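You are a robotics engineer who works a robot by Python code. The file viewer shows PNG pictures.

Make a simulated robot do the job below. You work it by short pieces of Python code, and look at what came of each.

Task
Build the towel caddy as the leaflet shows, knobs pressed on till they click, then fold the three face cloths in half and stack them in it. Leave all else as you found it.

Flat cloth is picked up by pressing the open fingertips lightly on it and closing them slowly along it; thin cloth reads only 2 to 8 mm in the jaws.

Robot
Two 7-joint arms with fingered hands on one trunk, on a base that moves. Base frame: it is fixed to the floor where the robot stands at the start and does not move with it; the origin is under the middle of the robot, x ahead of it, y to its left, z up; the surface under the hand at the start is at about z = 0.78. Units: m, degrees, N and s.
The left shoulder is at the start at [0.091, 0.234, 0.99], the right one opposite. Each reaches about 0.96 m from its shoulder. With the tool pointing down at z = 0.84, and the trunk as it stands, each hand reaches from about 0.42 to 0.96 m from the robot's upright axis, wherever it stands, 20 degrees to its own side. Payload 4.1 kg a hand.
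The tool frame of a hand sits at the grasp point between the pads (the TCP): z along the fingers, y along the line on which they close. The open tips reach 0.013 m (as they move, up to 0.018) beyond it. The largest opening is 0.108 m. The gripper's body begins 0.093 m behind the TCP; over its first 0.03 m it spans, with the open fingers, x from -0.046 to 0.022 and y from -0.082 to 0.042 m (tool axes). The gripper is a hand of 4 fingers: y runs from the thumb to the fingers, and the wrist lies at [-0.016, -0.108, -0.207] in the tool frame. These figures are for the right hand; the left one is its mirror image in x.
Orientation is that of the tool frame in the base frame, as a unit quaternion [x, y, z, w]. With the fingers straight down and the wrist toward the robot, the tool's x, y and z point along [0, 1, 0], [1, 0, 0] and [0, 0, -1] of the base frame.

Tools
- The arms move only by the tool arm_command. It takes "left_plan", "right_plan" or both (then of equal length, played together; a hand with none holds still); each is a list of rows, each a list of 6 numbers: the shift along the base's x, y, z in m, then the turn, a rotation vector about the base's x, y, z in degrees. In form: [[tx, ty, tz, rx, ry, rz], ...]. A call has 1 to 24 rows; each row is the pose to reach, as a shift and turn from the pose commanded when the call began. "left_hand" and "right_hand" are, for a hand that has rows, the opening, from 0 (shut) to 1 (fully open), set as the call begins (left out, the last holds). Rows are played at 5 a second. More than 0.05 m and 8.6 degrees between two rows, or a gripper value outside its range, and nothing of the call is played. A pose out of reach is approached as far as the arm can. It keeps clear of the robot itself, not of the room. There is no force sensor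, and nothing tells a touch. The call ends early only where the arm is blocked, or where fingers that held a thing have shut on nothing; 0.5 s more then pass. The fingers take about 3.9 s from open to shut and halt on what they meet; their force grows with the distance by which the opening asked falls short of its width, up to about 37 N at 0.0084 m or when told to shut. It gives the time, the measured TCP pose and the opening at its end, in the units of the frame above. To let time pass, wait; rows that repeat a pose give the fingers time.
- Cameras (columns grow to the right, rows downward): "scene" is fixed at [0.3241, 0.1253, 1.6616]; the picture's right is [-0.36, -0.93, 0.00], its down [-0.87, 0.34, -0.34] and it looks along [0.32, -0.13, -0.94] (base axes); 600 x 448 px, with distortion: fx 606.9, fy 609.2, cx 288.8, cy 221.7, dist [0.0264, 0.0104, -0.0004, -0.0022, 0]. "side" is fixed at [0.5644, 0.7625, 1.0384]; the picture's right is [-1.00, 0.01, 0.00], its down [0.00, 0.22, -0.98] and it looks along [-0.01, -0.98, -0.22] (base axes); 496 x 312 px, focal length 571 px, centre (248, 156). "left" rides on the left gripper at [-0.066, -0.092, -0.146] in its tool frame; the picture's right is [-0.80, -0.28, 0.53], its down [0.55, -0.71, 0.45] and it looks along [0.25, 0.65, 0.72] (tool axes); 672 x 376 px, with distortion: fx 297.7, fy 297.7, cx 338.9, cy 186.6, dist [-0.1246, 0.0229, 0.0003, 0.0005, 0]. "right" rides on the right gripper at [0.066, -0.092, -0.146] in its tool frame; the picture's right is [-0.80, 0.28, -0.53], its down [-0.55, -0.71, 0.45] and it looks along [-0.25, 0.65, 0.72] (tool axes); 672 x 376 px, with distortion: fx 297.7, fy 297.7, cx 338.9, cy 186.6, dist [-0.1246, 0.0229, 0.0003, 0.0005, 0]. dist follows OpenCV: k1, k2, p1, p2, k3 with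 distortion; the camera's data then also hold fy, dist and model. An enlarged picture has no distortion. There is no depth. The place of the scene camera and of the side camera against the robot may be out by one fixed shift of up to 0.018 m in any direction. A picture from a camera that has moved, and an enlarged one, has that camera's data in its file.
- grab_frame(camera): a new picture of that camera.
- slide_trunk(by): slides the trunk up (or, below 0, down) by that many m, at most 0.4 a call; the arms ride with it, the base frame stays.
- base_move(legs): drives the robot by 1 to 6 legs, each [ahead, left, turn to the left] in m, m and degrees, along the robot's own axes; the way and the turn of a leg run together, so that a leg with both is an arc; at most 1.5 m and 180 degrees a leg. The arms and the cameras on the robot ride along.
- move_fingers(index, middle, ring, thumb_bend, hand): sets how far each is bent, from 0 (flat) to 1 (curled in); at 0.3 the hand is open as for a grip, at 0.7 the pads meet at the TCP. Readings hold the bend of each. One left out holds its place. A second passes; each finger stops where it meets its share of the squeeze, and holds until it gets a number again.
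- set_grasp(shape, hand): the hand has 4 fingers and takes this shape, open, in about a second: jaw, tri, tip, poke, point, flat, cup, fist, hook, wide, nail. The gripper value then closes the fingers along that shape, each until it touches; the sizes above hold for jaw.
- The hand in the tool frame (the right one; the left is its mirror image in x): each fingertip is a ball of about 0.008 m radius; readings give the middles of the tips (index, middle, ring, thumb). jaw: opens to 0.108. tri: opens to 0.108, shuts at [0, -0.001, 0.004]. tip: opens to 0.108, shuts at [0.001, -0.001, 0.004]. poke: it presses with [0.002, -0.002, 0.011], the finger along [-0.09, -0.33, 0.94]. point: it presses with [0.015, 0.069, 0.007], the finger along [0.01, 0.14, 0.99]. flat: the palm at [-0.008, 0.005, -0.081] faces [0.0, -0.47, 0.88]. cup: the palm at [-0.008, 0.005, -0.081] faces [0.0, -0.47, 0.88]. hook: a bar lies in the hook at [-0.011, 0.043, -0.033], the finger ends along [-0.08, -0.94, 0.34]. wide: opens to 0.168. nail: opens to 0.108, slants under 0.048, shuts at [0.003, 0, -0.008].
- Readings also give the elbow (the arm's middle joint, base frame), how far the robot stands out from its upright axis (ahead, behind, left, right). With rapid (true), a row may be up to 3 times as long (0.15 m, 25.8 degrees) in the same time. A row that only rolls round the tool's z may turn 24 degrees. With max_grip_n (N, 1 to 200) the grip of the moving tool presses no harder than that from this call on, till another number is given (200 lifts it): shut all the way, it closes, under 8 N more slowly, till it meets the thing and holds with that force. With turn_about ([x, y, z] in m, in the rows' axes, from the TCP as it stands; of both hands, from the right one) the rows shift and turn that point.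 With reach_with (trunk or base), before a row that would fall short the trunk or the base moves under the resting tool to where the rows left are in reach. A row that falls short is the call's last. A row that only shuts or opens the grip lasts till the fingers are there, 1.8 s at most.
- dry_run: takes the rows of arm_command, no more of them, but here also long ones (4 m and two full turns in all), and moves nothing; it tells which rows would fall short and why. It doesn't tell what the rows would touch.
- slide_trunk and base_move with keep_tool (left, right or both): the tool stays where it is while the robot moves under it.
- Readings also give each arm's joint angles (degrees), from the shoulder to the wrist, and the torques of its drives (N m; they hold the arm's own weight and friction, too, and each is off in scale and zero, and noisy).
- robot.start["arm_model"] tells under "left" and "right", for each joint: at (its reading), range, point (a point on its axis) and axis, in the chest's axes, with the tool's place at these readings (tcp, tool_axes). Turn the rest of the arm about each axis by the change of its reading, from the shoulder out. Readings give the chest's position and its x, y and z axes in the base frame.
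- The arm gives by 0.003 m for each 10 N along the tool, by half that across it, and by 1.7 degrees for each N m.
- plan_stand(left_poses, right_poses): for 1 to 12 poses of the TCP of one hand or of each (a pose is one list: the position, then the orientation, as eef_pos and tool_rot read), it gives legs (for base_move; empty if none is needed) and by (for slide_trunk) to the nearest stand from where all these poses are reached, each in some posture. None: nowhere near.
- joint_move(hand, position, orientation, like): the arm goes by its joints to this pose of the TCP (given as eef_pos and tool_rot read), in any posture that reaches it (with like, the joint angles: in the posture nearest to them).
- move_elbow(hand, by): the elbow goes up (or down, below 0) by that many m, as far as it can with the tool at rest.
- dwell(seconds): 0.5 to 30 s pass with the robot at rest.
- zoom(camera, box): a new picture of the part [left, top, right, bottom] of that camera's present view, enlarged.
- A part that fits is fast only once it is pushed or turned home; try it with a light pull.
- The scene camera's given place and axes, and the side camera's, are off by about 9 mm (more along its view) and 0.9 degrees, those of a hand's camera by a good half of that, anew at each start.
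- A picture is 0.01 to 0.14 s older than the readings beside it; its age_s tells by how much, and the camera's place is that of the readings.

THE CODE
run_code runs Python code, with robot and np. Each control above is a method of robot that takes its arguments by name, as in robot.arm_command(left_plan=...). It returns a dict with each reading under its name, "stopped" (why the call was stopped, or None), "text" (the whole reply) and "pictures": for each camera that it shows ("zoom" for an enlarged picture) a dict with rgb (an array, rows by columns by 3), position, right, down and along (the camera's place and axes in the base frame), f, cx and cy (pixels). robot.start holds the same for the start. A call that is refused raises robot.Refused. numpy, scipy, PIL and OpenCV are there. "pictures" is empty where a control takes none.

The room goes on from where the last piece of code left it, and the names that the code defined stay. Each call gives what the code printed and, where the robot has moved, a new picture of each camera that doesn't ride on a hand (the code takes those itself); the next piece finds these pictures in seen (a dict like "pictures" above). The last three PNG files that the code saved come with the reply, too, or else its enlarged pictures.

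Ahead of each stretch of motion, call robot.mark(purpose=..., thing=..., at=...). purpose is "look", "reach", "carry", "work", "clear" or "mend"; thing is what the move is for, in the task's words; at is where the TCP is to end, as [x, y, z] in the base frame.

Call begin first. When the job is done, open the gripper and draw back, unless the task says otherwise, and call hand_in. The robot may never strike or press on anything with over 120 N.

Request:
begin()

```text
The code runs in /workdir/runs/start0.
time_s: 0.0
left_eef_pos: [0.6661, 0.1027, 0.9075]
left_tool_rot: [0.708, 0.707, 0.0, 0.0]
left_finger_gap: 0.1077
left_shape: jaw
left_bend: [0.3, 0.3, 0.3, 0.3]
left_fingertips: [[-0.0093, 0.0609, 0.0043], [0.0096, 0.062, 0.0043], [0.0283, 0.0608, 0.0001], [0.0071, -0.0606, 0.0015]]
left_joint angles: [78.4, 47.9, -53.8, 114.5, 58.6, -97.0, 75.2]
left_joint torques: [19.76, 3.95, 8.8, 1.15, -1.68, 0.75, -0.08]
left_elbow: [0.43, 0.415, 0.993]
right_eef_pos: [0.4983, -0.2596, 0.9918]
right_tool_rot: [0.706, 0.708, -0.001, -0.001]
right_finger_gap: 0.1079
right_shape: jaw
right_bend: [0.3, 0.3, 0.3, 0.3]
right_fingertips: [[0.0086, 0.0615, 0.004], [-0.0098, 0.0615, 0.0039], [-0.0283, 0.0624, -0.0005], [-0.0073, -0.0611, 0.0015]]
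right_joint angles: [73.1, 78.1, -27.6, 118.0, -96.2, 100.7, -126.4]
right_joint torques: [15.58, 7.4, 7.66, -3.32, 0.18, -0.45, 0.14]
right_elbow: [0.289, -0.557, 1.055]
trunk travel left (down, up): [-0.48, 0.46]
robot x, y, heading: [-0.0027, -0.0021, -0.0]
stands out: [0.75, 0.29, 0.49, 0.64]
chest position: [0.0038, -0.0009, 0.973]
chest axes: [[1.0, 0.0001, -0.0039], [-0.0001, 1.0, 0.0009], [0.0039, -0.0009, 1.0]]
at 0 s; pictures: scene, side
```

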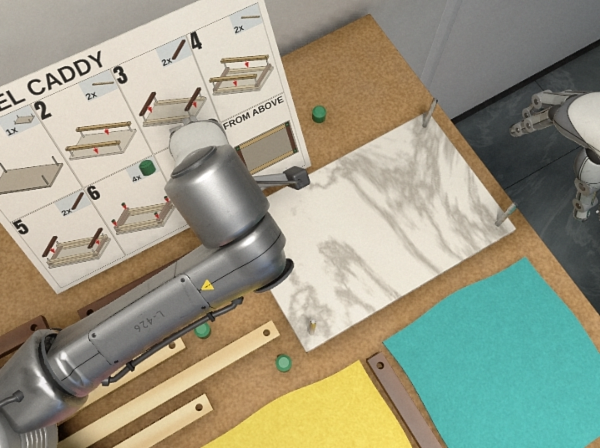

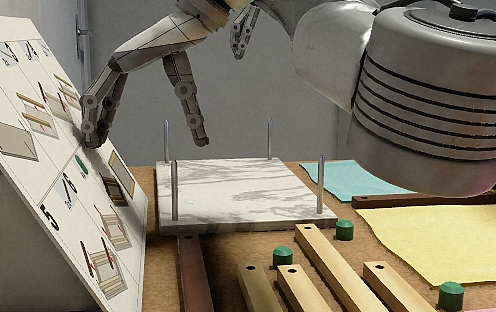

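```python
from PIL import Image
import cv2, json
print(robot.start.keys())
print(robot.start['text'][:3000] if 'text' in robot.start else '')
def save(p,name,s=1):
    im=Image.fromarray(p['rgb'])
    if s!=1: im=im.resize((int(im.width*s),int(im.height*s)),Image.LANCZOS)
    im.save(name)
L=robot.grab_frame(camera='left'); R=robot.grab_frame(camera='right')
print(L['text'])
print({k:v for k,v in L['pictures']['left'].items() if k!='rgb'})
print({k:v for k,v in robot.start['pictures']['scene'].items() if k!='rgb'})
print({k:v for k,v in robot.start['pictures']['side'].items() if k!='rgb'})
save(L['pictures']['left'],'l.png',2); save(R['pictures']['right'],'r.png',2)
save(robot.start['pictures']['scene'],'s.png',2)
print(robot.start['arm_model'])
```

```text
dict_keys(['stopped', 'text', 'time_s', 'left_eef_pos', 'left_tool_rot', 'left_finger_gap', 'left_shape', 'left_bend', 'left_fingertips', 'left_joint angles', 'left_joint torques', 'left_elbow', 'right_eef_pos', 'right_tool_rot', 'right_finger_gap', 'right_shape', 'right_bend', 'right_fingertips', 'right_joint angles', 'right_joint torques', 'right_elbow', 'trunk travel left (down, up)', 'robot x, y, heading', 'stands out', 'chest position', 'chest axes', 'pictures', 'arm_model'])
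time_s: 0.0
left_eef_pos: [0.6661, 0.1027, 0.9075]
left_tool_rot: [0.708, 0.707, 0.0, 0.0]
left_finger_gap: 0.1077
left_shape: jaw
left_bend: [0.3, 0.3, 0.3, 0.3]
left_fingertips: [[-0.0093, 0.0609, 0.0043], [0.0096, 0.062, 0.0043], [0.0283, 0.0608, 0.0001], [0.0071, -0.0606, 0.0015]]
left_joint angles: [78.4, 47.9, -53.8, 114.5, 58.6, -97.0, 75.2]
left_joint torques: [19.76, 3.95, 8.8, 1.15, -1.68, 0.75, -0.08]
left_elbow: [0.43, 0.415, 0.993]
right_eef_pos: [0.4983, -0.2596, 0.9918]
right_tool_rot: [0.706, 0.708, -0.001, -0.001]
right_finger_gap: 0.1079
right_shape: jaw
right_bend: [0.3, 0.3, 0.3, 0.3]
right_fingertips: [[0.0086, 0.0615, 0.004], [-0.0098, 0.0615, 0.0039], [-0.0283, 0.0624, -0.0005], [-0.0073, -0.0611, 0.0015]]
right_joint angles: [73.1, 78.1, -27.6, 118.0, -96.2, 100.7, -126.4]
right_joint torques: [15.58, 7.4, 7.66, -3.32, 0.18, -0.45, 0.14]
right_elbow: [0.289, -0.557, 1.055]
trunk travel left (down, up): [-0.48, 0.46]
robot x, y, heading: [-0.0027, -0.0021, -0.0]
stands out: [0.75, 0.29, 0.49, 0.64]
chest position: [0.0038, -0.0009, 0.973]
chest axes: [[1.0, 0.0001, -0.0039], [-0.0001, 1.0, 0.0009], [0.0039, -0.0009, 1.0]]
taken
{'position': array([0.5738, 0.0374, 1.0535]), 'right': array([-0.2844, -0.797 , -0.5328]), 'down': array([-0.7059,  0.5502, -0.4462]), 'along': array([ 0.6487,  0.2493, -0.719 ]), 'f': 297.7, 'cx': 338.9, 'cy': 186.6, 'fy': 297.7, 'dist': array([-0.1246,  0.0229,  0.0003,  0.0005,  0.    ]), 'model': 'radial', 'age_s': 0.026}
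{'position': array([0.3241, 0.1253, 1.6616]), 'right': array([-0.3647, -0.9311,  0.    ]), 'down': array([-0.8741,  0.3423, -0.3446]), 'along': array([ 0.3208, -0.1256, -0.9388]), 'f': 606.9, 'cx': 288.8, 'cy': 221.7, 'fy': 609.2, 'dist': array([ 0.0264,  0.0104, -0.0004, -0.0022,  0.    ]), 'model': 'radial', 'age_s': 0.104}
{'position': array([0.5644, 0.7625, 1.0384]), 'right': array([-1.    ,  0.0094,  0.    ]), 'down': array([ 0.0021,  0.2197, -0.9756]), 'along': array([-0.0092, -0.9755, -0.2197]), 'f': 570.8, 'cx': 248.0, 'cy': 156.0, 'age_s': 0.081}
{'left': {'at': [78.37, 47.91, -53.78, 114.46, 58.6, -96.99, 75.19], 'range': [[-66.0, 170.0], [-23.0, 147.0], [-147.0, 147.0], [2.0, 144.0], [-164.0, 164.0], [-115.0, 115.0], [-172.0, 172.0]], 'point': [[0.0662, 0.1665, 0.0004], [0.0874, 0.235, 0.017], [0.1841, 0.297, 0.0157], [0.4263, 0.416, 0.021], [0.4706, 0.3195, 0.0508], [0.549, 0.1208, 0.1457], [0.5825, 0.1207, 0.1021]], 'axis': [[0.0012, -0.9556, -0.2946], [0.198, -0.2886, 0.9368], [-0.8421, -0.5393, 0.0118], [0.1367, -0.2346, -0.9624], [-0.1264, 0.9595, -0.2519], [-0.7674, -0.2554, -0.5881], [-0.6085, 0.0014, 0.7935]], 'slides': [False, False, False, False, False, False, False], 'tcp': [0.659, 0.1043, -0.0603], 'tool_axes': [[0.001, 1.0, -0.001], [1.0, -0.001, 0.0084], [0.0084, -0.001, -1.0]]}, 'right': {'at': [73.08, 78.15, -27.62, 117.99, -96.24, 100.68, -126.37], 'range': [[-66.0, 170.0], [-23.0, 147.0], [-147.0, 147.0], [2.0, 144.0], [-164.0, 164.0], [-115.0, 115.0], [-172.0, 172.0]], 'point': [[0.0662, -0.1648, 0.0007], [0.0869, -0.2338, 0.0156], [0.1402, -0.3345, 0.0301], [0.2848, -0.5559, 0.0838], [0.3443, -0.4903, 0.1495], [0.3811, -0.2738, 0.2297], [0.4145, -0.2739, 0.186]], 'axis': [[-0.0012, -0.9551, 0.2964], [-0.2874, -0.2836, -0.9149], [0.4639, -0.8769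, 0.126], [-0.6092, -0.2125, 0.764], [0.3502, 0.7923, 0.4996], [-0.641, 0.5917, -0.4889], [0.6063, -0.0003, -0.7953]], 'slides': [False, False, False, False, False, False, False], 'tcp': [0.4905, -0.2578, 0.0234], 'tool_axes': [[-0.0012, 1.0, -0.0013], [1.0, 0.0012, 0.0056], [0.0056, -0.0013, -1.0]]}}
at 0 s; pictures: l.png, r.png, s.png
```

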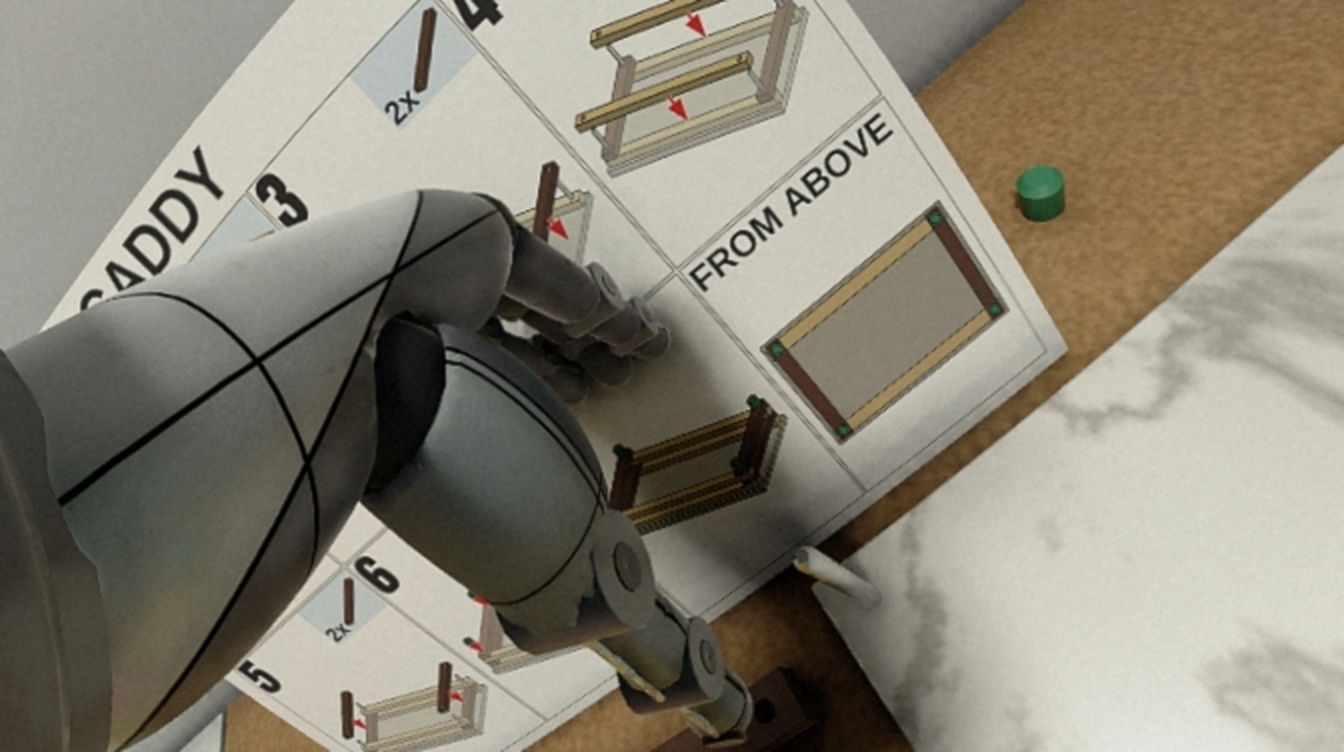

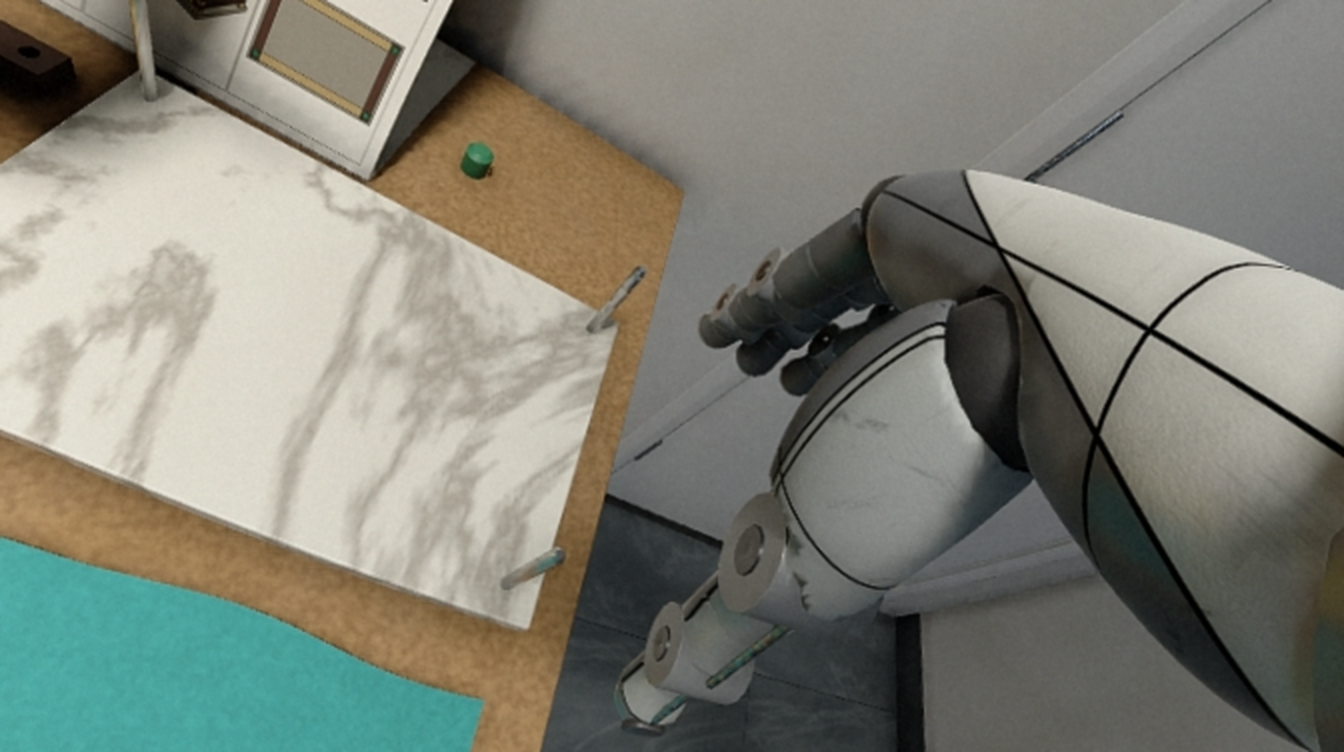

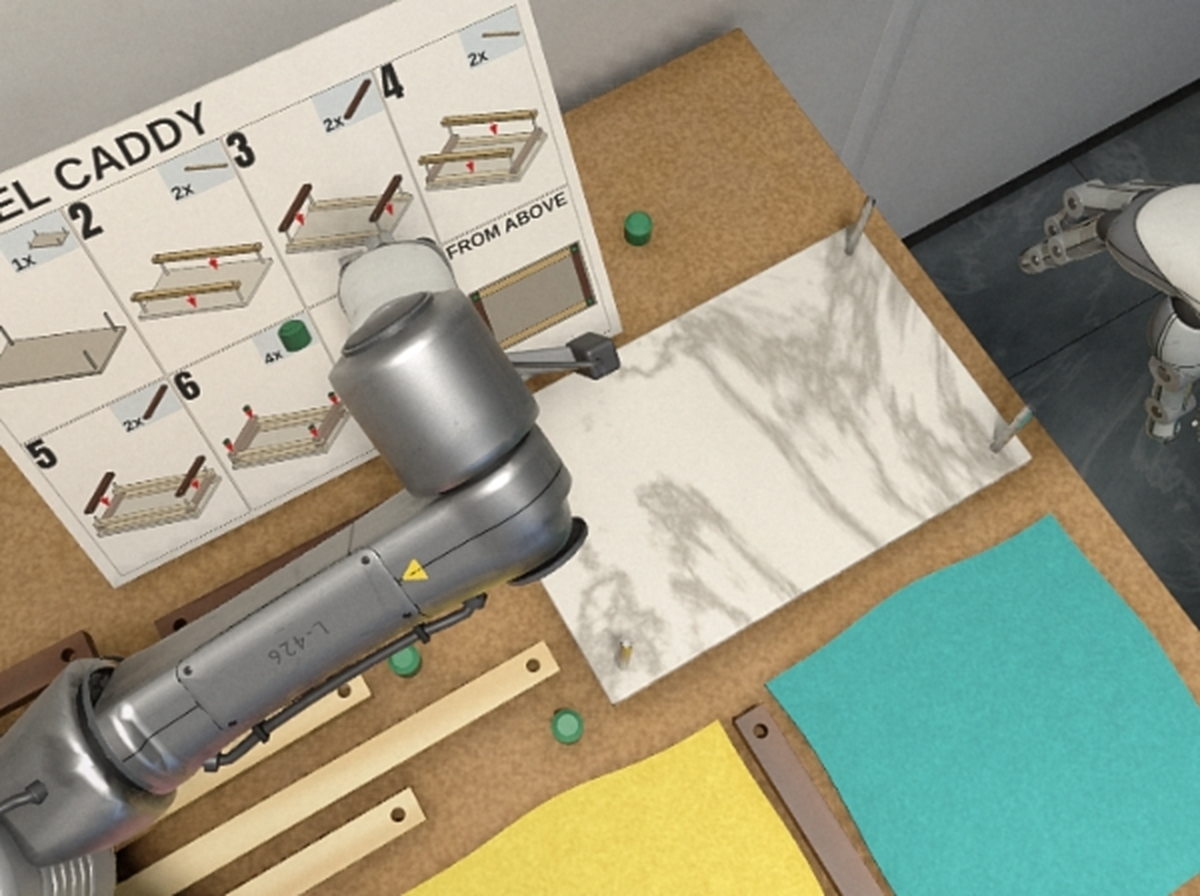

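```python
def Z(cam,box,name):
    r=robot.zoom(camera=cam,box=list(box)); p=r['pictures']['zoom']; Image.fromarray(p['rgb']).save(name); return p
z1=Z('scene',(0,60,170,220),'z1.png'); z2=Z('scene',(130,0,310,170),'z2.png'); z3=Z('scene',(0,140,200,300),'z3.png')
print({k:(v if k!='rgb' else v.shape) for k,v in z1.items()})
```

```text
{'position': array([0.3241, 0.1253, 1.6616]), 'right': array([-0.3647, -0.9311,  0.    ]), 'down': array([-0.8741,  0.3423, -0.3446]), 'along': array([ 0.3208, -0.1256, -0.9388]), 'f': 1708.3, 'cx': 868.9, 'cy': 451.4, 'age_s': 0.104, 'rgb': (447, 600, 3)}
at 0 s; pictures: z1.png, z2.png, z3.png
```

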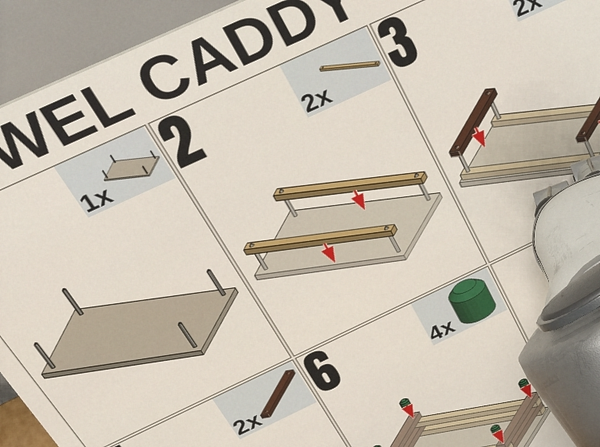

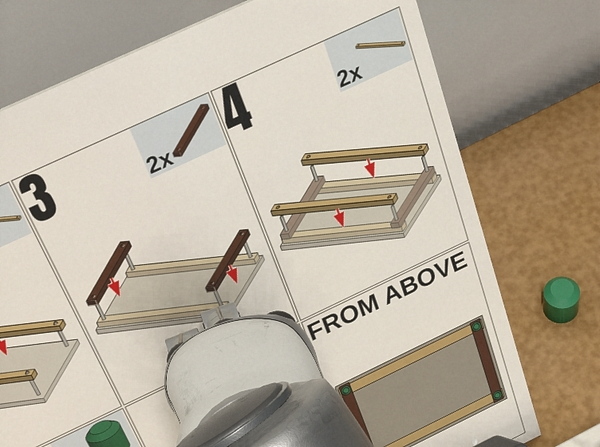

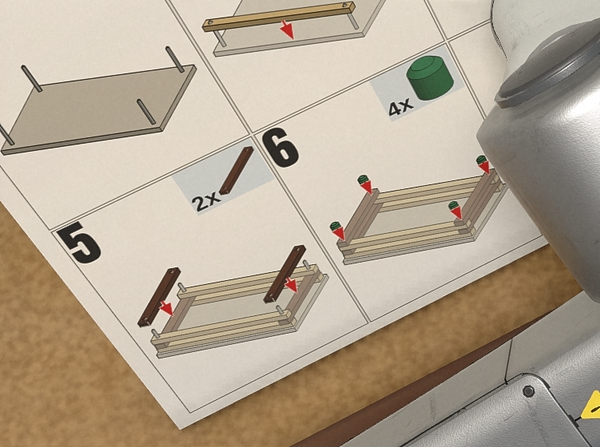

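```python
save(robot.grab_frame(camera='side')['pictures']['side'],'sd.png',3)
z4=Z('side',(140,100,360,250),'z4.png'); z5=Z('side',(160,200,496,312),'z5.png')
```

```text
at 0 s; pictures: sd.png, z4.png, z5.png
```

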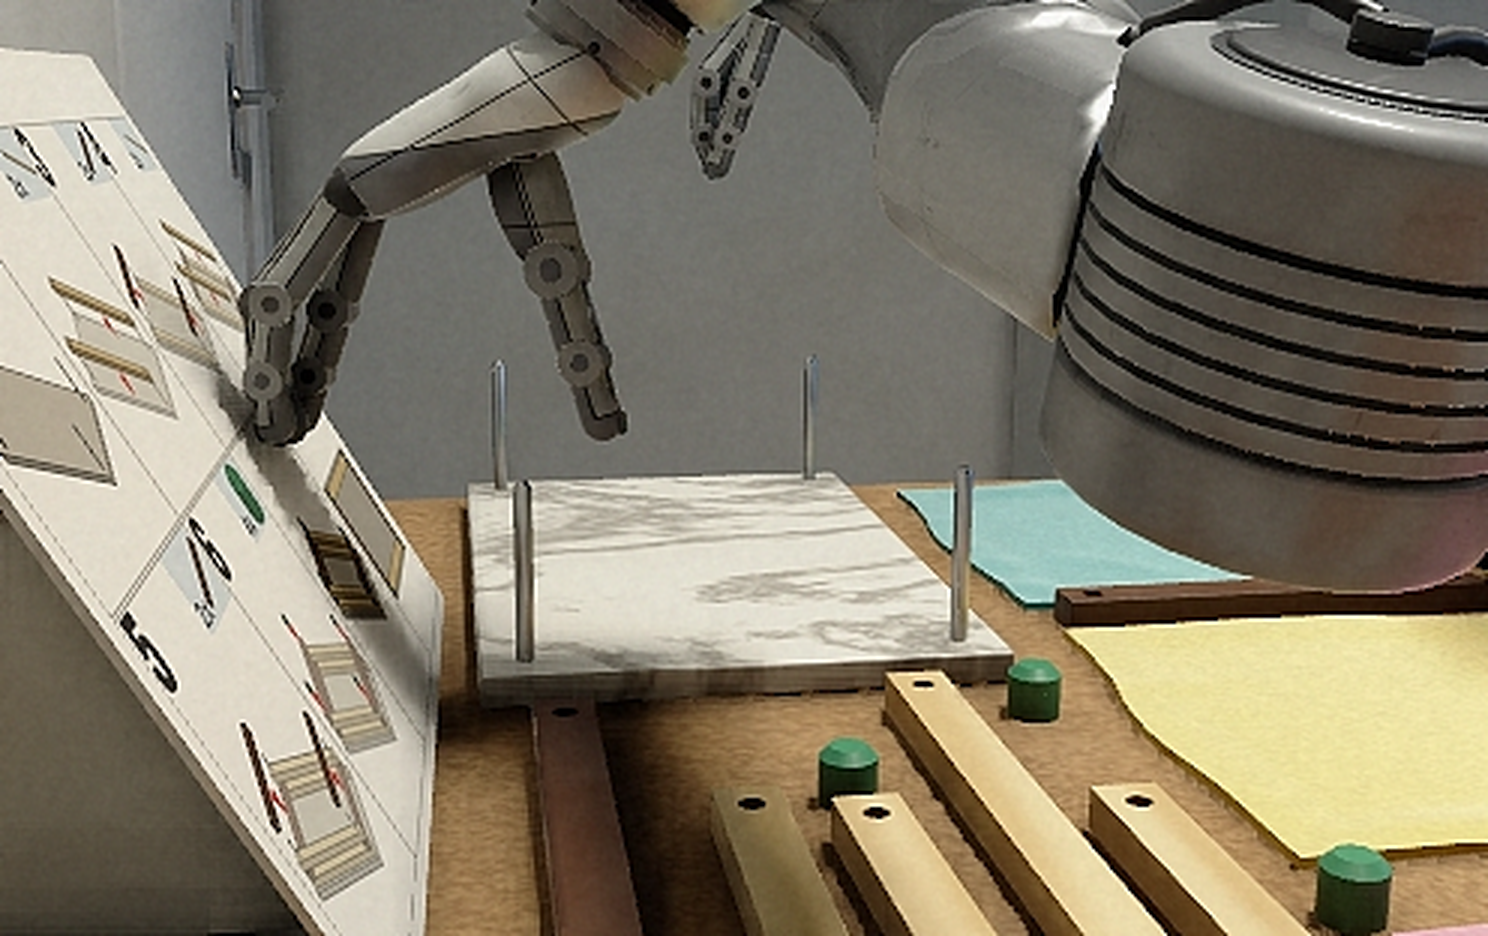

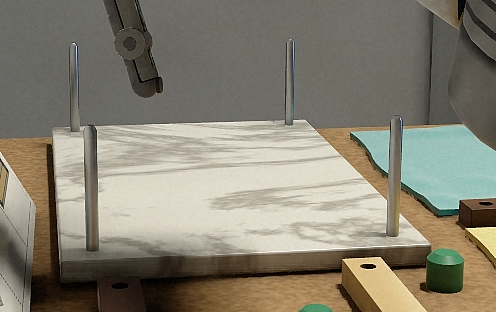

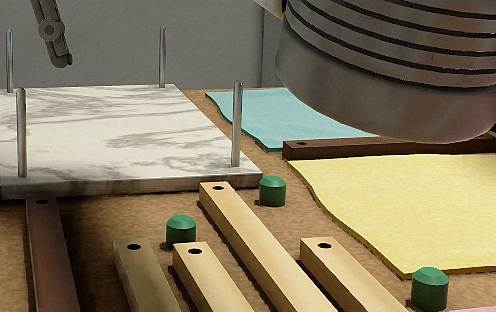

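```python
import time
from scipy.spatial.transform import Rotation as Rot
from scipy.optimize import least_squares
np.set_printoptions(precision=4,suppress=True,linewidth=160)
def KD(p):
    K=np.array([[p['f'],0,p['cx']],[0,p.get('fy',p['f']),p['cy']],[0,0,1.]]); D=np.array(p.get('dist',np.zeros(5)),float); return K,D
def CR(p):
    M=np.array([p['right'],p['down'],p['along']],float)
    U,_,Vt=np.linalg.svd(M); return U@Vt
def ray(p,uv):
    K,D=KD(p); n=cv2.undistortPointsIter(np.array([[uv]],float),K,D,None,None,(3,50,1e-9))[0,0]
    d=CR(p).T@np.array([n[0],n[1],1.]); return np.array(p['position'],float),d/np.linalg.norm(d)
def bp(p,uv,z):
    o,d=ray(p,uv); return o+d*(z-o[2])/d[2]
def proj(p,X):
    X=np.atleast_2d(X); K,D=KD(p); Xc=(X-p['position'])@CR(p).T
    return cv2.projectPoints(Xc.reshape(-1,1,3),np.zeros(3),np.zeros(3),K,D)[0].reshape(-1,2)
def tri(obs):
    A=np.zeros((3,3));b=np.zeros(3);rs=[]
    for p,uv in obs:
        o,d=ray(p,uv);M=np.eye(3)-np.outer(d,d);A+=M;b+=M@o;rs.append((o,M))
    X=np.linalg.solve(A,b); return X,[round(float(np.linalg.norm(M@(X-o))),4) for o,M in rs]
SC=robot.start['pictures']['scene'];SD=robot.start['pictures']['side'];L0=L['pictures']['left'];R0=R['pictures']['right']
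h=lambda u,v,s=2:((u+.5)/s-.5,(v+.5)/s-.5)
# post tops
print('NL top',tri([(SC,h(625,645)),(SD,h(964,466,3))]))
print('NR top',tri([(SC,h(1028,411)),(SD,h(811,356,3)),(R0,h(560,554))]))
print('FR top',tri([(SC,h(870,199)),(SD,h(498,361,3)),(R0,h(640,270))]))
print('FL top',tri([(L0,h(803,555)),(SD,h(522,482,3))]))
print('NL bot',tri([(SC,h(624,664)),(SD,h(959,639,3))]))
print('NR bot',tri([(SC,h(996,447)),(SD,h(809,478,3)),(R0,h(508,584))]))
print('FR bot',tri([(SC,h(850,251)),(SD,h(501,488,3)),(R0,h(593,327))]))
print('FL bot',tri([(L0,h(868,598)),(SD,h(525,660,3)),(R0,h(151,97))]))
print('knobs',tri([(SC,h(567,724)),(SD,h(1034,664,3))]),tri([(SC,h(403,658)),(SD,h(848,745,3))]),tri([(SC,h(638,221)),(R0,h(477,151)),(L0,h(1042,179))]))
print('holes',tri([(SC,h(533,665)),(SD,h(923,684,3))]),tri([(SC,h(398,814)),(SD,h(1139,801,3))]),tri([(SC,h(344,691)),(SD,h(876,812,3))]),tri([(SC,h(761,731)),(SD,h(1091,593,3))]))
for n,uv in dict(tc1=(766,686),tc2=(1052,514),yc=(718,720),table=(742,28),lf1=(115,588),lf2=(622,332)).items(): print(n,bp(SC,h(*uv),0.78))
for n,uv in dict(s1=(179,625),s2=(68,655)).items(): print(n,bp(SC,h(*uv),0.792))
for uv in [(0,0),(600,0),(600,448),(0,448)]: print(bp(SC,uv,0.78))
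```

```text
NL top (array([0.4577, 0.0413, 0.8759]), [0.0053, 0.0053])
NR top (array([ 0.5076, -0.2717,  0.8762]), [0.0102, 0.0068, 0.0076])
FR top (array([ 0.6958, -0.2412,  0.8787]), [0.0103, 0.0053, 0.0083])
FL top (array([0.6449, 0.0829, 0.8786]), [0.0042, 0.0042])
NL bot (array([0.4578, 0.0387, 0.7968]), [0.0048, 0.0048])
NR bot (array([ 0.5074, -0.2729,  0.8   ]), [0.0112, 0.0075, 0.009])
FR bot (array([ 0.6965, -0.2422,  0.8022]), [0.0112, 0.0055, 0.0082])
FL bot (array([0.6451, 0.0844, 0.8033]), [0.0052, 0.0045, 0.0009])
knobs (array([0.4334, 0.0915, 0.8034]), [0.0053, 0.0053]) (array([0.5174, 0.1833, 0.8048]), [0.0046, 0.0046]) (array([ 0.7665, -0.0913,  0.8144]), [0.0102, 0.0037, 0.0076])
holes (array([0.4806, 0.0993, 0.7976]), [0.0048, 0.0048]) (array([0.4199, 0.2194, 0.7989]), [0.005, 0.005]) (array([0.5114, 0.2294, 0.7995]), [0.0042, 0.0042]) (array([ 0.3819, -0.0339,  0.7958]), [0.0069, 0.0069])
tc1 [ 0.4036 -0.0513  0.78  ]
tc2 [ 0.4423 -0.3059  0.78  ]
yc [ 0.3942 -0.0095  0.78  ]
table [ 0.9346 -0.2692  0.78  ]
lf1 [0.6448 0.3661 0.78  ]
lf2 [ 0.7011 -0.0601  0.78  ]
s1 [0.5971 0.3269 0.792 ]
s2 [0.605  0.4052 0.792 ]
[1.1958 0.3288 0.78  ]
[ 0.8113 -0.6566  0.78  ]
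[ 0.1698 -0.2663  0.78  ]
[0.4657 0.4869 0.78  ]
at 0 s; pictures: none, as the robot has not moved
```

```python
AM=robot.start['arm_model']
def fk(hand,q,chest=np.array([0.0038,-0.0009,0.973]),CA=np.eye(3)):
    m=AM[hand];Rm=np.eye(3);t=np.zeros(3);pts=[]
    for i in range(7):
        p=np.array(m['point'][i]);a=np.array(m['axis'][i]);a=a/np.linalg.norm(a)
        pts.append(Rm@p+t)
        Ri=Rot.from_rotvec(a*np.radians(q[i]-m['at'][i])).as_matrix()
        t=t+Rm@(p-Ri@p);Rm=Rm@Ri
    P=Rm@np.array(m['tcp'])+t;RT=Rm@np.array(m['tool_axes']).T
    return chest+CA@P,CA@RT,np.array([chest+CA@p for p in pts])
R0m=np.array([[0,1,0],[1,0,0],[0,0,-1.]]).T
def TR(yaw=0,pitch=0,roll=0):
    # yaw about z; pitch about the yawed y axis (positive: fingers swing back toward the wrist side); roll about yawed x
    return Rot.from_euler('ZYX',[yaw,pitch,roll],degrees=True).as_matrix()@R0m
def quat(Rm): return Rot.from_matrix(Rm).as_quat().tolist()
def ik(hand,P,Rm,q0,chest,CA=np.eye(3),w=0.002):
    rg=np.array(AM[hand]['range']);mid=rg.mean(1);hw=(rg[:,1]-rg[:,0])/2
    def f(q):
        p,r,_=fk(hand,q,chest,CA)
        return np.r_[(p-P)*10,Rot.from_matrix(r@Rm.T).as_rotvec()*3,w*((q-mid)/hw)**3*10]
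    s=least_squares(f,np.clip(q0,rg[:,0]+1,rg[:,1]-1),bounds=(rg[:,0],rg[:,1]),x_scale=50)
    p,r,pts=fk(hand,s.x,chest,CA);return s.x,np.linalg.norm(p-P),pts
poses={'A':((.40,.38,.80),9),'B':((.455,.26,.80),9),'D':((.535,.39,.8),9),'near':((.483,-.115,.81),9),'nearH':((.483,-.115,.90),9),'far':((.67,-.08,.81),9),'farH':((.67,-.08,.9),9),'s1':((.61,.235,.8),9),'s2':((.59,.5,.8),9),'sL':((.55,.06,.83),-81),'sR':((.6,-.256,.83),-81),'s3':((.29,-.05,.8),-81)}
for dz in (0,.15,.25,.35):
    print('dz',dz)
    for n,(P,y) in poses.items():
        q,e,pts=ik('left',np.array(P),TR(y),np.array(AM['left']['at']),np.array([0.0038,-0.0009,0.973+dz]))
        print(' ',n,q.round(0),round(e,4),'elbow',pts[3].round(2))
```

```text
dz 0
  A [ -7. 147. -37. 144. -13. -18. 151.] 0.01 elbow [0.12 0.47 1.28]
  B [  35.   53.  -21.  144.   50. -115.   71.] 0.0525 elbow [0.29 0.52 0.81]
  D [ 32.  92. -34. 137.  55. -70.  72.] 0.0 elbow [0.17 0.61 1.  ]
  near [116.  23. -97. 125.  73. -82. 138.] 0.0 elbow [0.43 0.19 1.17]
  nearH [126.  28. -92. 123.  85. -80. 130.] 0.0 elbow [0.4  0.2  1.23]
  far [103.  27. -94.  99.  65. -78. 108.] 0.0 elbow [0.46 0.24 1.09]
  farH [112.  30. -93.  97.  76. -78. 102.] 0.0 elbow [0.44 0.24 1.15]
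  s1 [ 79.  73. -81. 131.  52. -76.  92.] 0.0 elbow [0.33 0.53 1.04]
  s2 [ 32.  95. -37. 118.  64. -57.  54.] 0.0 elbow [0.16 0.61 1.02]
  sL [ 75.  58. -60. 122.  96. -60.  -2.] 0.0 elbow [0.39 0.47 1.  ]
  sR [ 93.  13. -69.  80.  89. -57.   4.] 0.0 elbow [0.47 0.17 1.01]
  s3 [  48.    5.  -41.  144.   63. -115.   30.] 0.0493 elbow [0.38 0.21 0.73]
dz 0.15
  A [  88.   99. -147.  144.   -8.  -51.  119.] 0.0011 elbow [0.16 0.6  1.23]
  B [   6.   30.  -25.  144.    5. -107.   46.] 0.0 elbow [0.14 0.42 0.79]
  D [ 24.  82. -50. 130.  30. -62.  79.] 0.0 elbow [0.17 0.61 1.07]
  near [  93.   15. -102.  119.   51.  -90.  140.] 0.0 elbow [0.47 0.18 1.15]
  nearH [ 108.   19. -100.  124.   64.  -85.  140.] 0.0 elbow [0.46 0.18 1.26]
  far [ 82.  21. -91.  92.  45. -80. 108.] 0.0 elbow [0.47 0.24 1.09]
  farH [ 95.  25. -94.  97.  58. -79. 109.] 0.0 elbow [0.47 0.24 1.18]
  s1 [ 54.  63. -74. 123.  30. -75.  91.] 0.0 elbow [0.33 0.52 1.05]
  s2 [ 23.  84. -45. 112.  43. -48.  61.] 0.0 elbow [0.17 0.61 1.09]
  sL [ 59.  52. -63. 120.  78. -55.  -5.] 0.0 elbow [0.38 0.47 1.04]
  sR [ 80.   9. -76.  77.  78. -49.   2.] 0.0 elbow [0.46 0.17 1.06]
  s3 [   3.   -4.  -51.  144.   19. -115.  -16.] 0.0063 elbow [0.11 0.18 0.75]
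dz 0.25
  A [  2.  83. -57. 135.  -3. -57.  95.] 0.0 elbow [0.09 0.62 1.15]
  B [ -4.  29. -29. 132.  -3. -87.  47.] 0.0 elbow [0.07 0.41 0.88]
  D [ 15.  70. -50. 120.  18. -58.  76.] 0.0 elbow [0.16 0.59 1.09]
  near [  72.   12. -101.  109.   34.  -96.  130.] 0.0 elbow [0.45 0.21 1.1 ]
  nearH [  92.   15. -103.  118.   50.  -91.  140.] 0.0 elbow [0.47 0.19 1.24]
  far [ 65.  14. -84.  81.  29. -79. 100.] 0.0 elbow [0.44 0.23 1.07]
  farH [ 80.  20. -91.  92.  44. -80. 107.] 0.0 elbow [0.47 0.24 1.18]
  s1 [ 38.  53. -66. 113.  18. -73.  84.] 0.0 elbow [0.29 0.5  1.04]
  s2 [ 17.  73. -45. 103.  33. -44.  60.] 0.0 elbow [0.17 0.59 1.11]
  sL [ 48.  46. -64. 112.  70. -53. -12.] 0.0 elbow [0.36 0.45 1.06]
  sR [ 72.   4. -78.  68.  74. -44.  -4.] 0.0 elbow [0.44 0.15 1.1 ]
  s3 [ 44.  34. -95. 137.  17. -62.  37.] 0.0 elbow [0.34 0.39 0.99]
dz 0.35
  A [ -6.  66. -51. 120.  -9. -51.  87.] 0.0 elbow [0.06 0.58 1.15]
  B [ -3.  39. -43. 118.  -7. -70.  64.] 0.0 elbow [0.08 0.46 1.01]
  D [  8.  56. -45. 105.  10. -52.  69.] 0.0 elbow [0.14 0.54 1.1 ]
  near [ 27.   0. -72.  87. -12. -92.  87.] 0.0 elbow [0.25 0.2  0.99]
  nearH [  70.   11. -100.  108.   31.  -96.  129.] 0.0 elbow [0.44 0.21 1.19]
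  far [ 53.   6. -79.  64.  16. -71.  93.] 0.0 elbow [0.39 0.2  1.09]
  farH [ 64.  13. -84.  80.  28. -79.  99.] 0.0 elbow [0.43 0.23 1.16]
  s1 [ 23.  38. -53.  98.   6. -66.  71.] 0.0 elbow [0.24 0.44 1.04]
  s2 [ 13.  59. -42.  89.  26. -39.  54.] 0.0 elbow [0.17 0.55 1.12]
  sL [ 39.  38. -63. 101.  65. -50. -22.] 0.0 elbow [0.33 0.43 1.1 ]
  sR [ 65.  -5. -80.  51.  77. -38. -18.] 0.0 elbow [0.41 0.11 1.15]
  s3 [ 18.  28. -79. 123.  18. -60.   8.] 0.0 elbow [0.2  0.39 0.99]
at 0 s; pictures: none, as the robot has not moved
```

```python
SIZE={'scene':(600,448),'side':(496,312),'left':(672,376),'right':(672,376)}
F0={'scene':608.,'side':570.8,'left':297.7,'right':297.7}
def zoomraw(cam,box): return robot.zoom(camera=cam,box=[float(b) for b in box])['pictures']['zoom']
def mosaic(cam,S=3,box=None):
    W,H=SIZE[cam]
    if box is None: box=(0,0,W,H)
    tw,th=W/S,H/S
    nx=max(1,int(np.ceil((box[2]-box[0])/(tw*0.93)-0.075)));ny=max(1,int(np.ceil((box[3]-box[1])/(th*0.93)-0.075)))
    xs=np.linspace(box[0],max(box[0],box[2]-tw),nx);ys=np.linspace(box[1],max(box[1],box[3]-th),ny)
    ts=[]
    for y in ys:
        for x in xs:
            x=min(x,W-tw);y=min(y,H-th)
            ts.append(zoomraw(cam,(x,y,x+tw,y+th)))
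    f=F0[cam]*S
    lo=np.min([[-t['cx']/t['f'],-t['cy']/t['f']] for t in ts],0);hi=np.max([[(t['rgb'].shape[1]-1-t['cx'])/t['f'],(t['rgb'].shape[0]-1-t['cy'])/t['f']] for t in ts],0)
    w,hh=((hi-lo)*f).astype(int);cx,cy=-lo*f
    acc=np.zeros((hh,w,3),np.float32);wt=np.zeros((hh,w),np.float32)
    for t in ts:
        s=f/t['f'];M=np.array([[s,0,cx-s*t['cx']],[0,s,cy-s*t['cy']]])
        a,b=t['rgb'].shape[:2];m=np.minimum.outer(np.minimum(np.arange(a),np.arange(a)[::-1]),np.minimum(np.arange(b),np.arange(b)[::-1])).astype(np.float32)
        m=np.clip(m,0,15)+1e-3
        acc+=cv2.warpAffine(t['rgb'].astype(np.float32)*m[...,None],M,(w,hh),flags=cv2.INTER_LINEAR);wt+=cv2.warpAffine(m,M,(w,hh),flags=cv2.INTER_LINEAR)
    out={k:ts[0][k] for k in('position','right','down','along')};out.update(f=f,cx=cx,cy=cy,rgb=(acc/np.maximum(wt,1e-6)[...,None]).clip(0,255).astype(np.uint8),cam=cam)
    return out
t0=time.time()
for cam,box in [('scene',(0,0,100,75)),('scene',(250,186,350,261)),('left',(0,0,168,94)),('left',(250,140,418,234)),('side',(0,0,124,78))]:
    p=zoomraw(cam,box);print(cam,box,p['f'],p['cx'],p['cy'],p['rgb'].shape,time.time()-t0)
PIC={}
for c in SIZE: PIC[c+'0']=mosaic(c,3);print(c,PIC[c+'0']['rgb'].shape,time.time()-t0)
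save(PIC['scene0'],'a.png');save(PIC['right0'],'b.png');save(PIC['side0'],'c.png')
```

```text
scene (0, 0, 100, 75) 3643.7 1718.2 1314.9 (447, 600, 3) 0.4084930419921875
scene (250, 186, 350, 261) 3627.5 232.8 212.6 (447, 600, 3) 0.7470462322235107
left (0, 0, 168, 94) 879.0 1206.2 665.6 (378, 672, 3) 1.055452585220337
left (250, 140, 418, 234) 1174.7 356.0 187.2 (378, 672, 3) 1.3897137641906738
side (0, 0, 124, 78) 2283.3 992.0 624.0 (312, 496, 3) 1.5860497951507568
scene (1338, 1794, 3) 7.578295707702637
side (934, 1486, 3) 11.308140277862549
left (1360, 2420, 3) 17.72793197631836
right (1360, 2420, 3) 24.171799182891846
at 0 s; pictures: a.png, c.png
```

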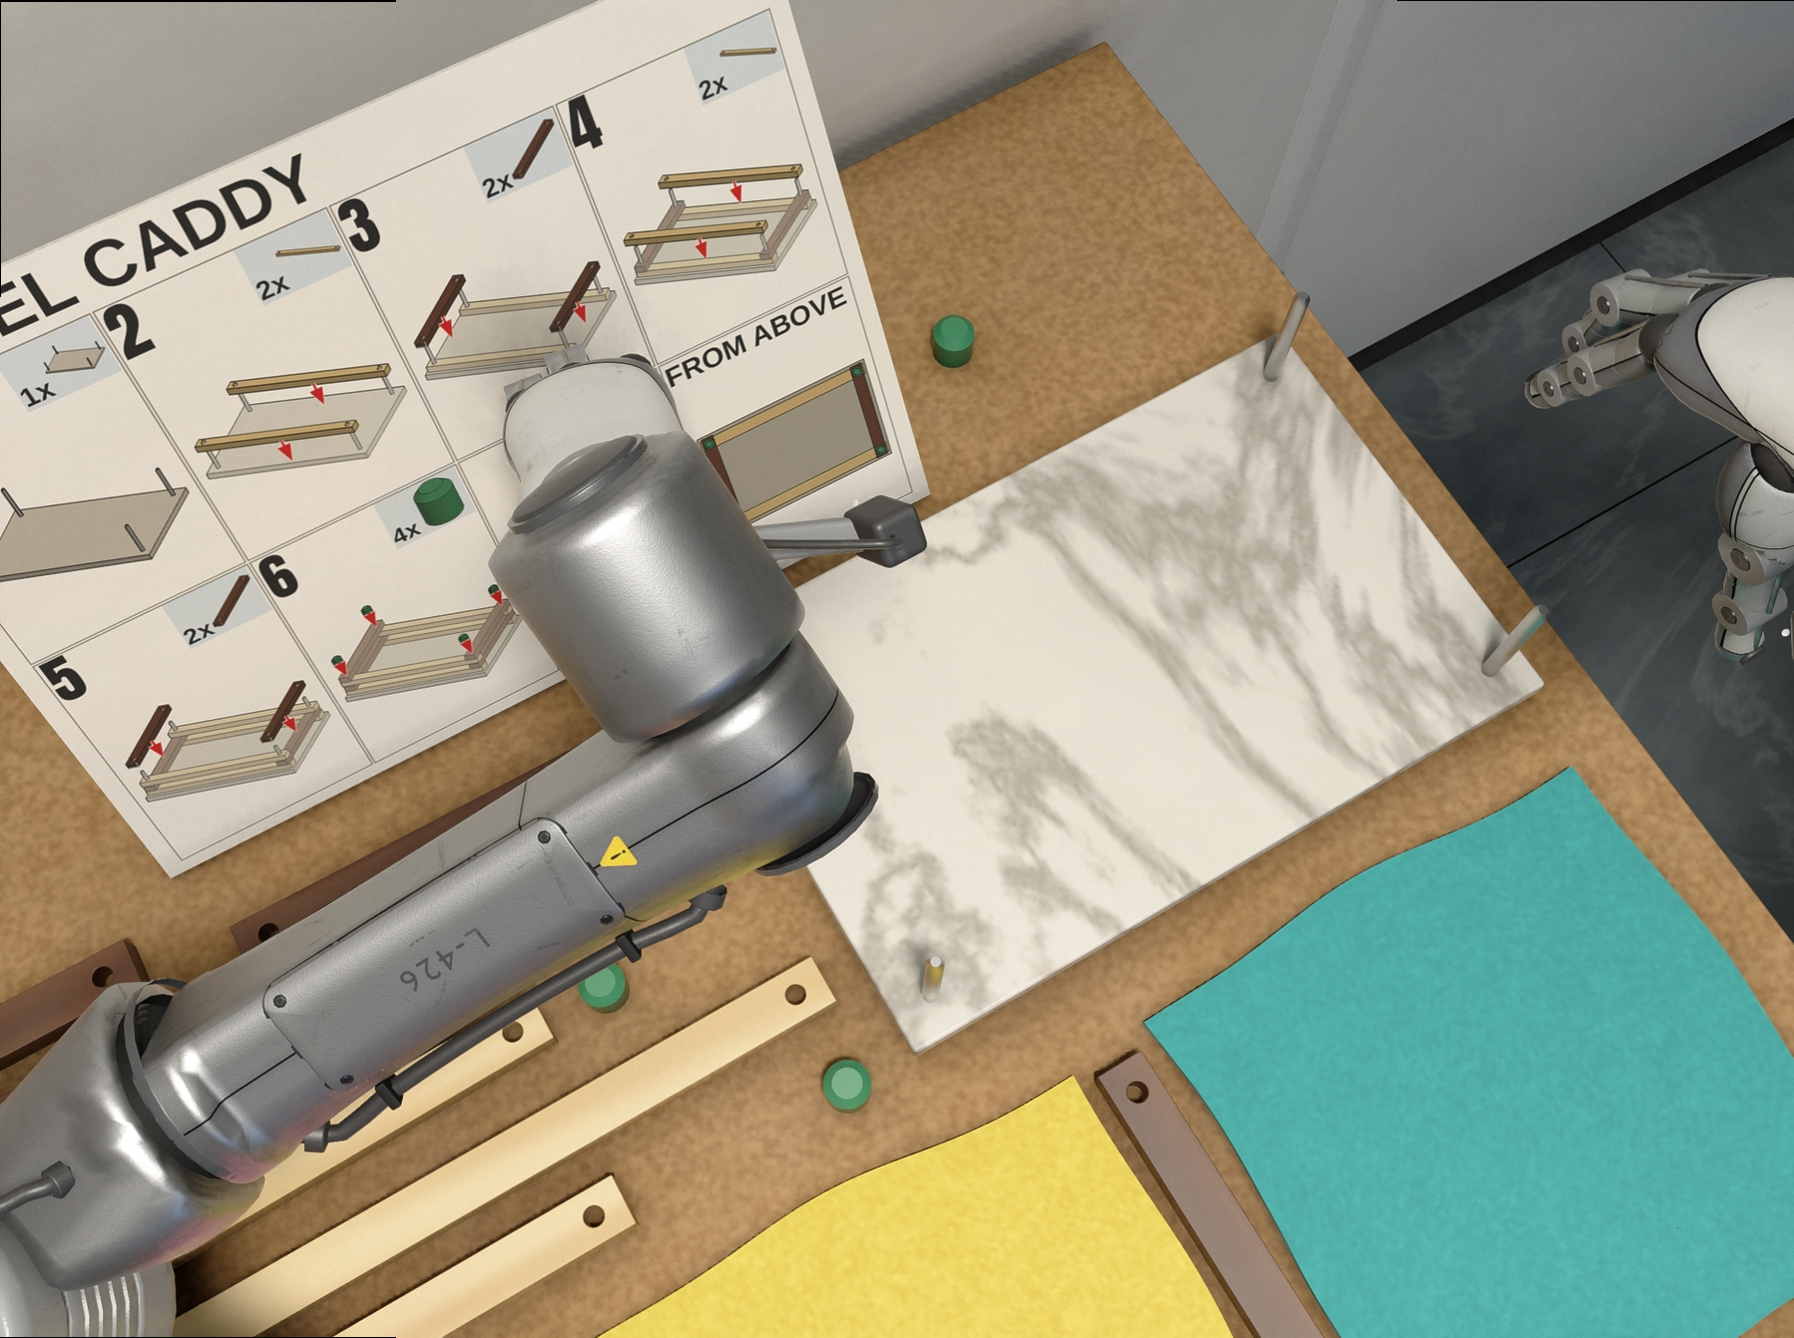

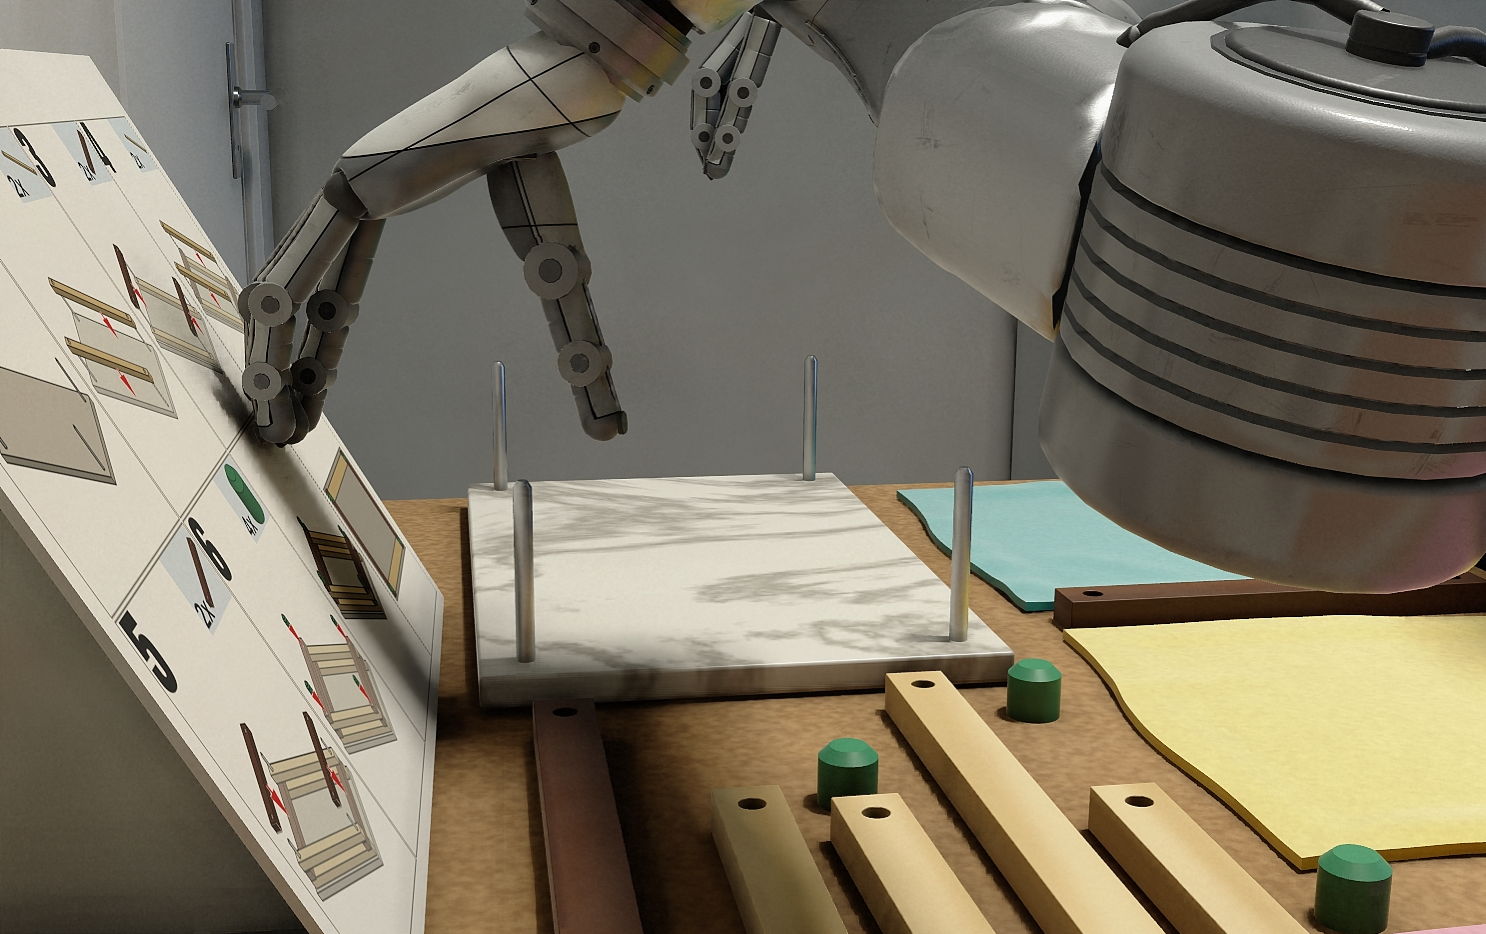

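```python
def zoomraw(cam,box):
    p=dict(robot.zoom(camera=cam,box=[float(b) for b in box])['pictures']['zoom']);p['cx']-=.5;p['cy']-=.5;p['cam']=cam;return p
ST=robot.start
for c in SIZE: PIC[c+'0']=mosaic(c,3)
def view(p,name,maxw=1700,box=None):
    im=Image.fromarray(p['rgb'])
    if box: im=im.crop(box)
    s=min(1,maxw/im.width,1340/im.height)
    if s<1: im=im.resize((int(im.width*s),int(im.height*s)),Image.LANCZOS)
    im.save(name);return s
def show(r,hs=('left','right')):
    global ST;ST=r
    print('t',r['time_s'],'stopped',r['stopped'])
    for hd in hs: print(hd,r[hd+'_eef_pos'],r[hd+'_tool_rot'],'gap',r[hd+'_finger_gap'],'q',r[hd+'_joint angles'],'elb',r[hd+'_elbow'],'tq',r[hd+'_joint torques'])
    print('chest',r['chest position'],'base',r['robot x, y, heading'])
robot.mark(purpose='reach',thing='first long slat',at=[0.666,0.103,1.207])
r=robot.slide_trunk(by=0.30);show(r)
for c in SIZE: PIC[c+'1']=mosaic(c,3)
view(PIC['left1'],'a.png');view(PIC['right1'],'b.png');view(PIC['scene1'],'c.png')
```

```text
t 4.3 stopped None
left [0.6668, 0.1025, 1.2064] [0.708, 0.707, 0.0, -0.001] gap 0.1077 q [78.6, 48.0, -53.8, 114.5, 58.9, -97.1, 75.3] elb [0.43, 0.415, 1.292] tq [20.17, 4.48, 8.84, 1.06, -1.57, 0.62, -0.05]
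right [0.4991, -0.2598, 1.291] [0.706, 0.708, -0.001, -0.002] gap 0.1079 q [73.4, 78.3, -27.8, 117.9, -95.9, 100.7, -126.4] elb [0.288, -0.557, 1.355] tq [16.24, 7.05, 7.88, -3.43, 0.27, -0.39, 0.14]
chest [0.0055, -0.0012, 1.2706] base [-0.0027, -0.0021, -0.0]
at 4 s; pictures: scene, side, a.png, b.png, c.png
```

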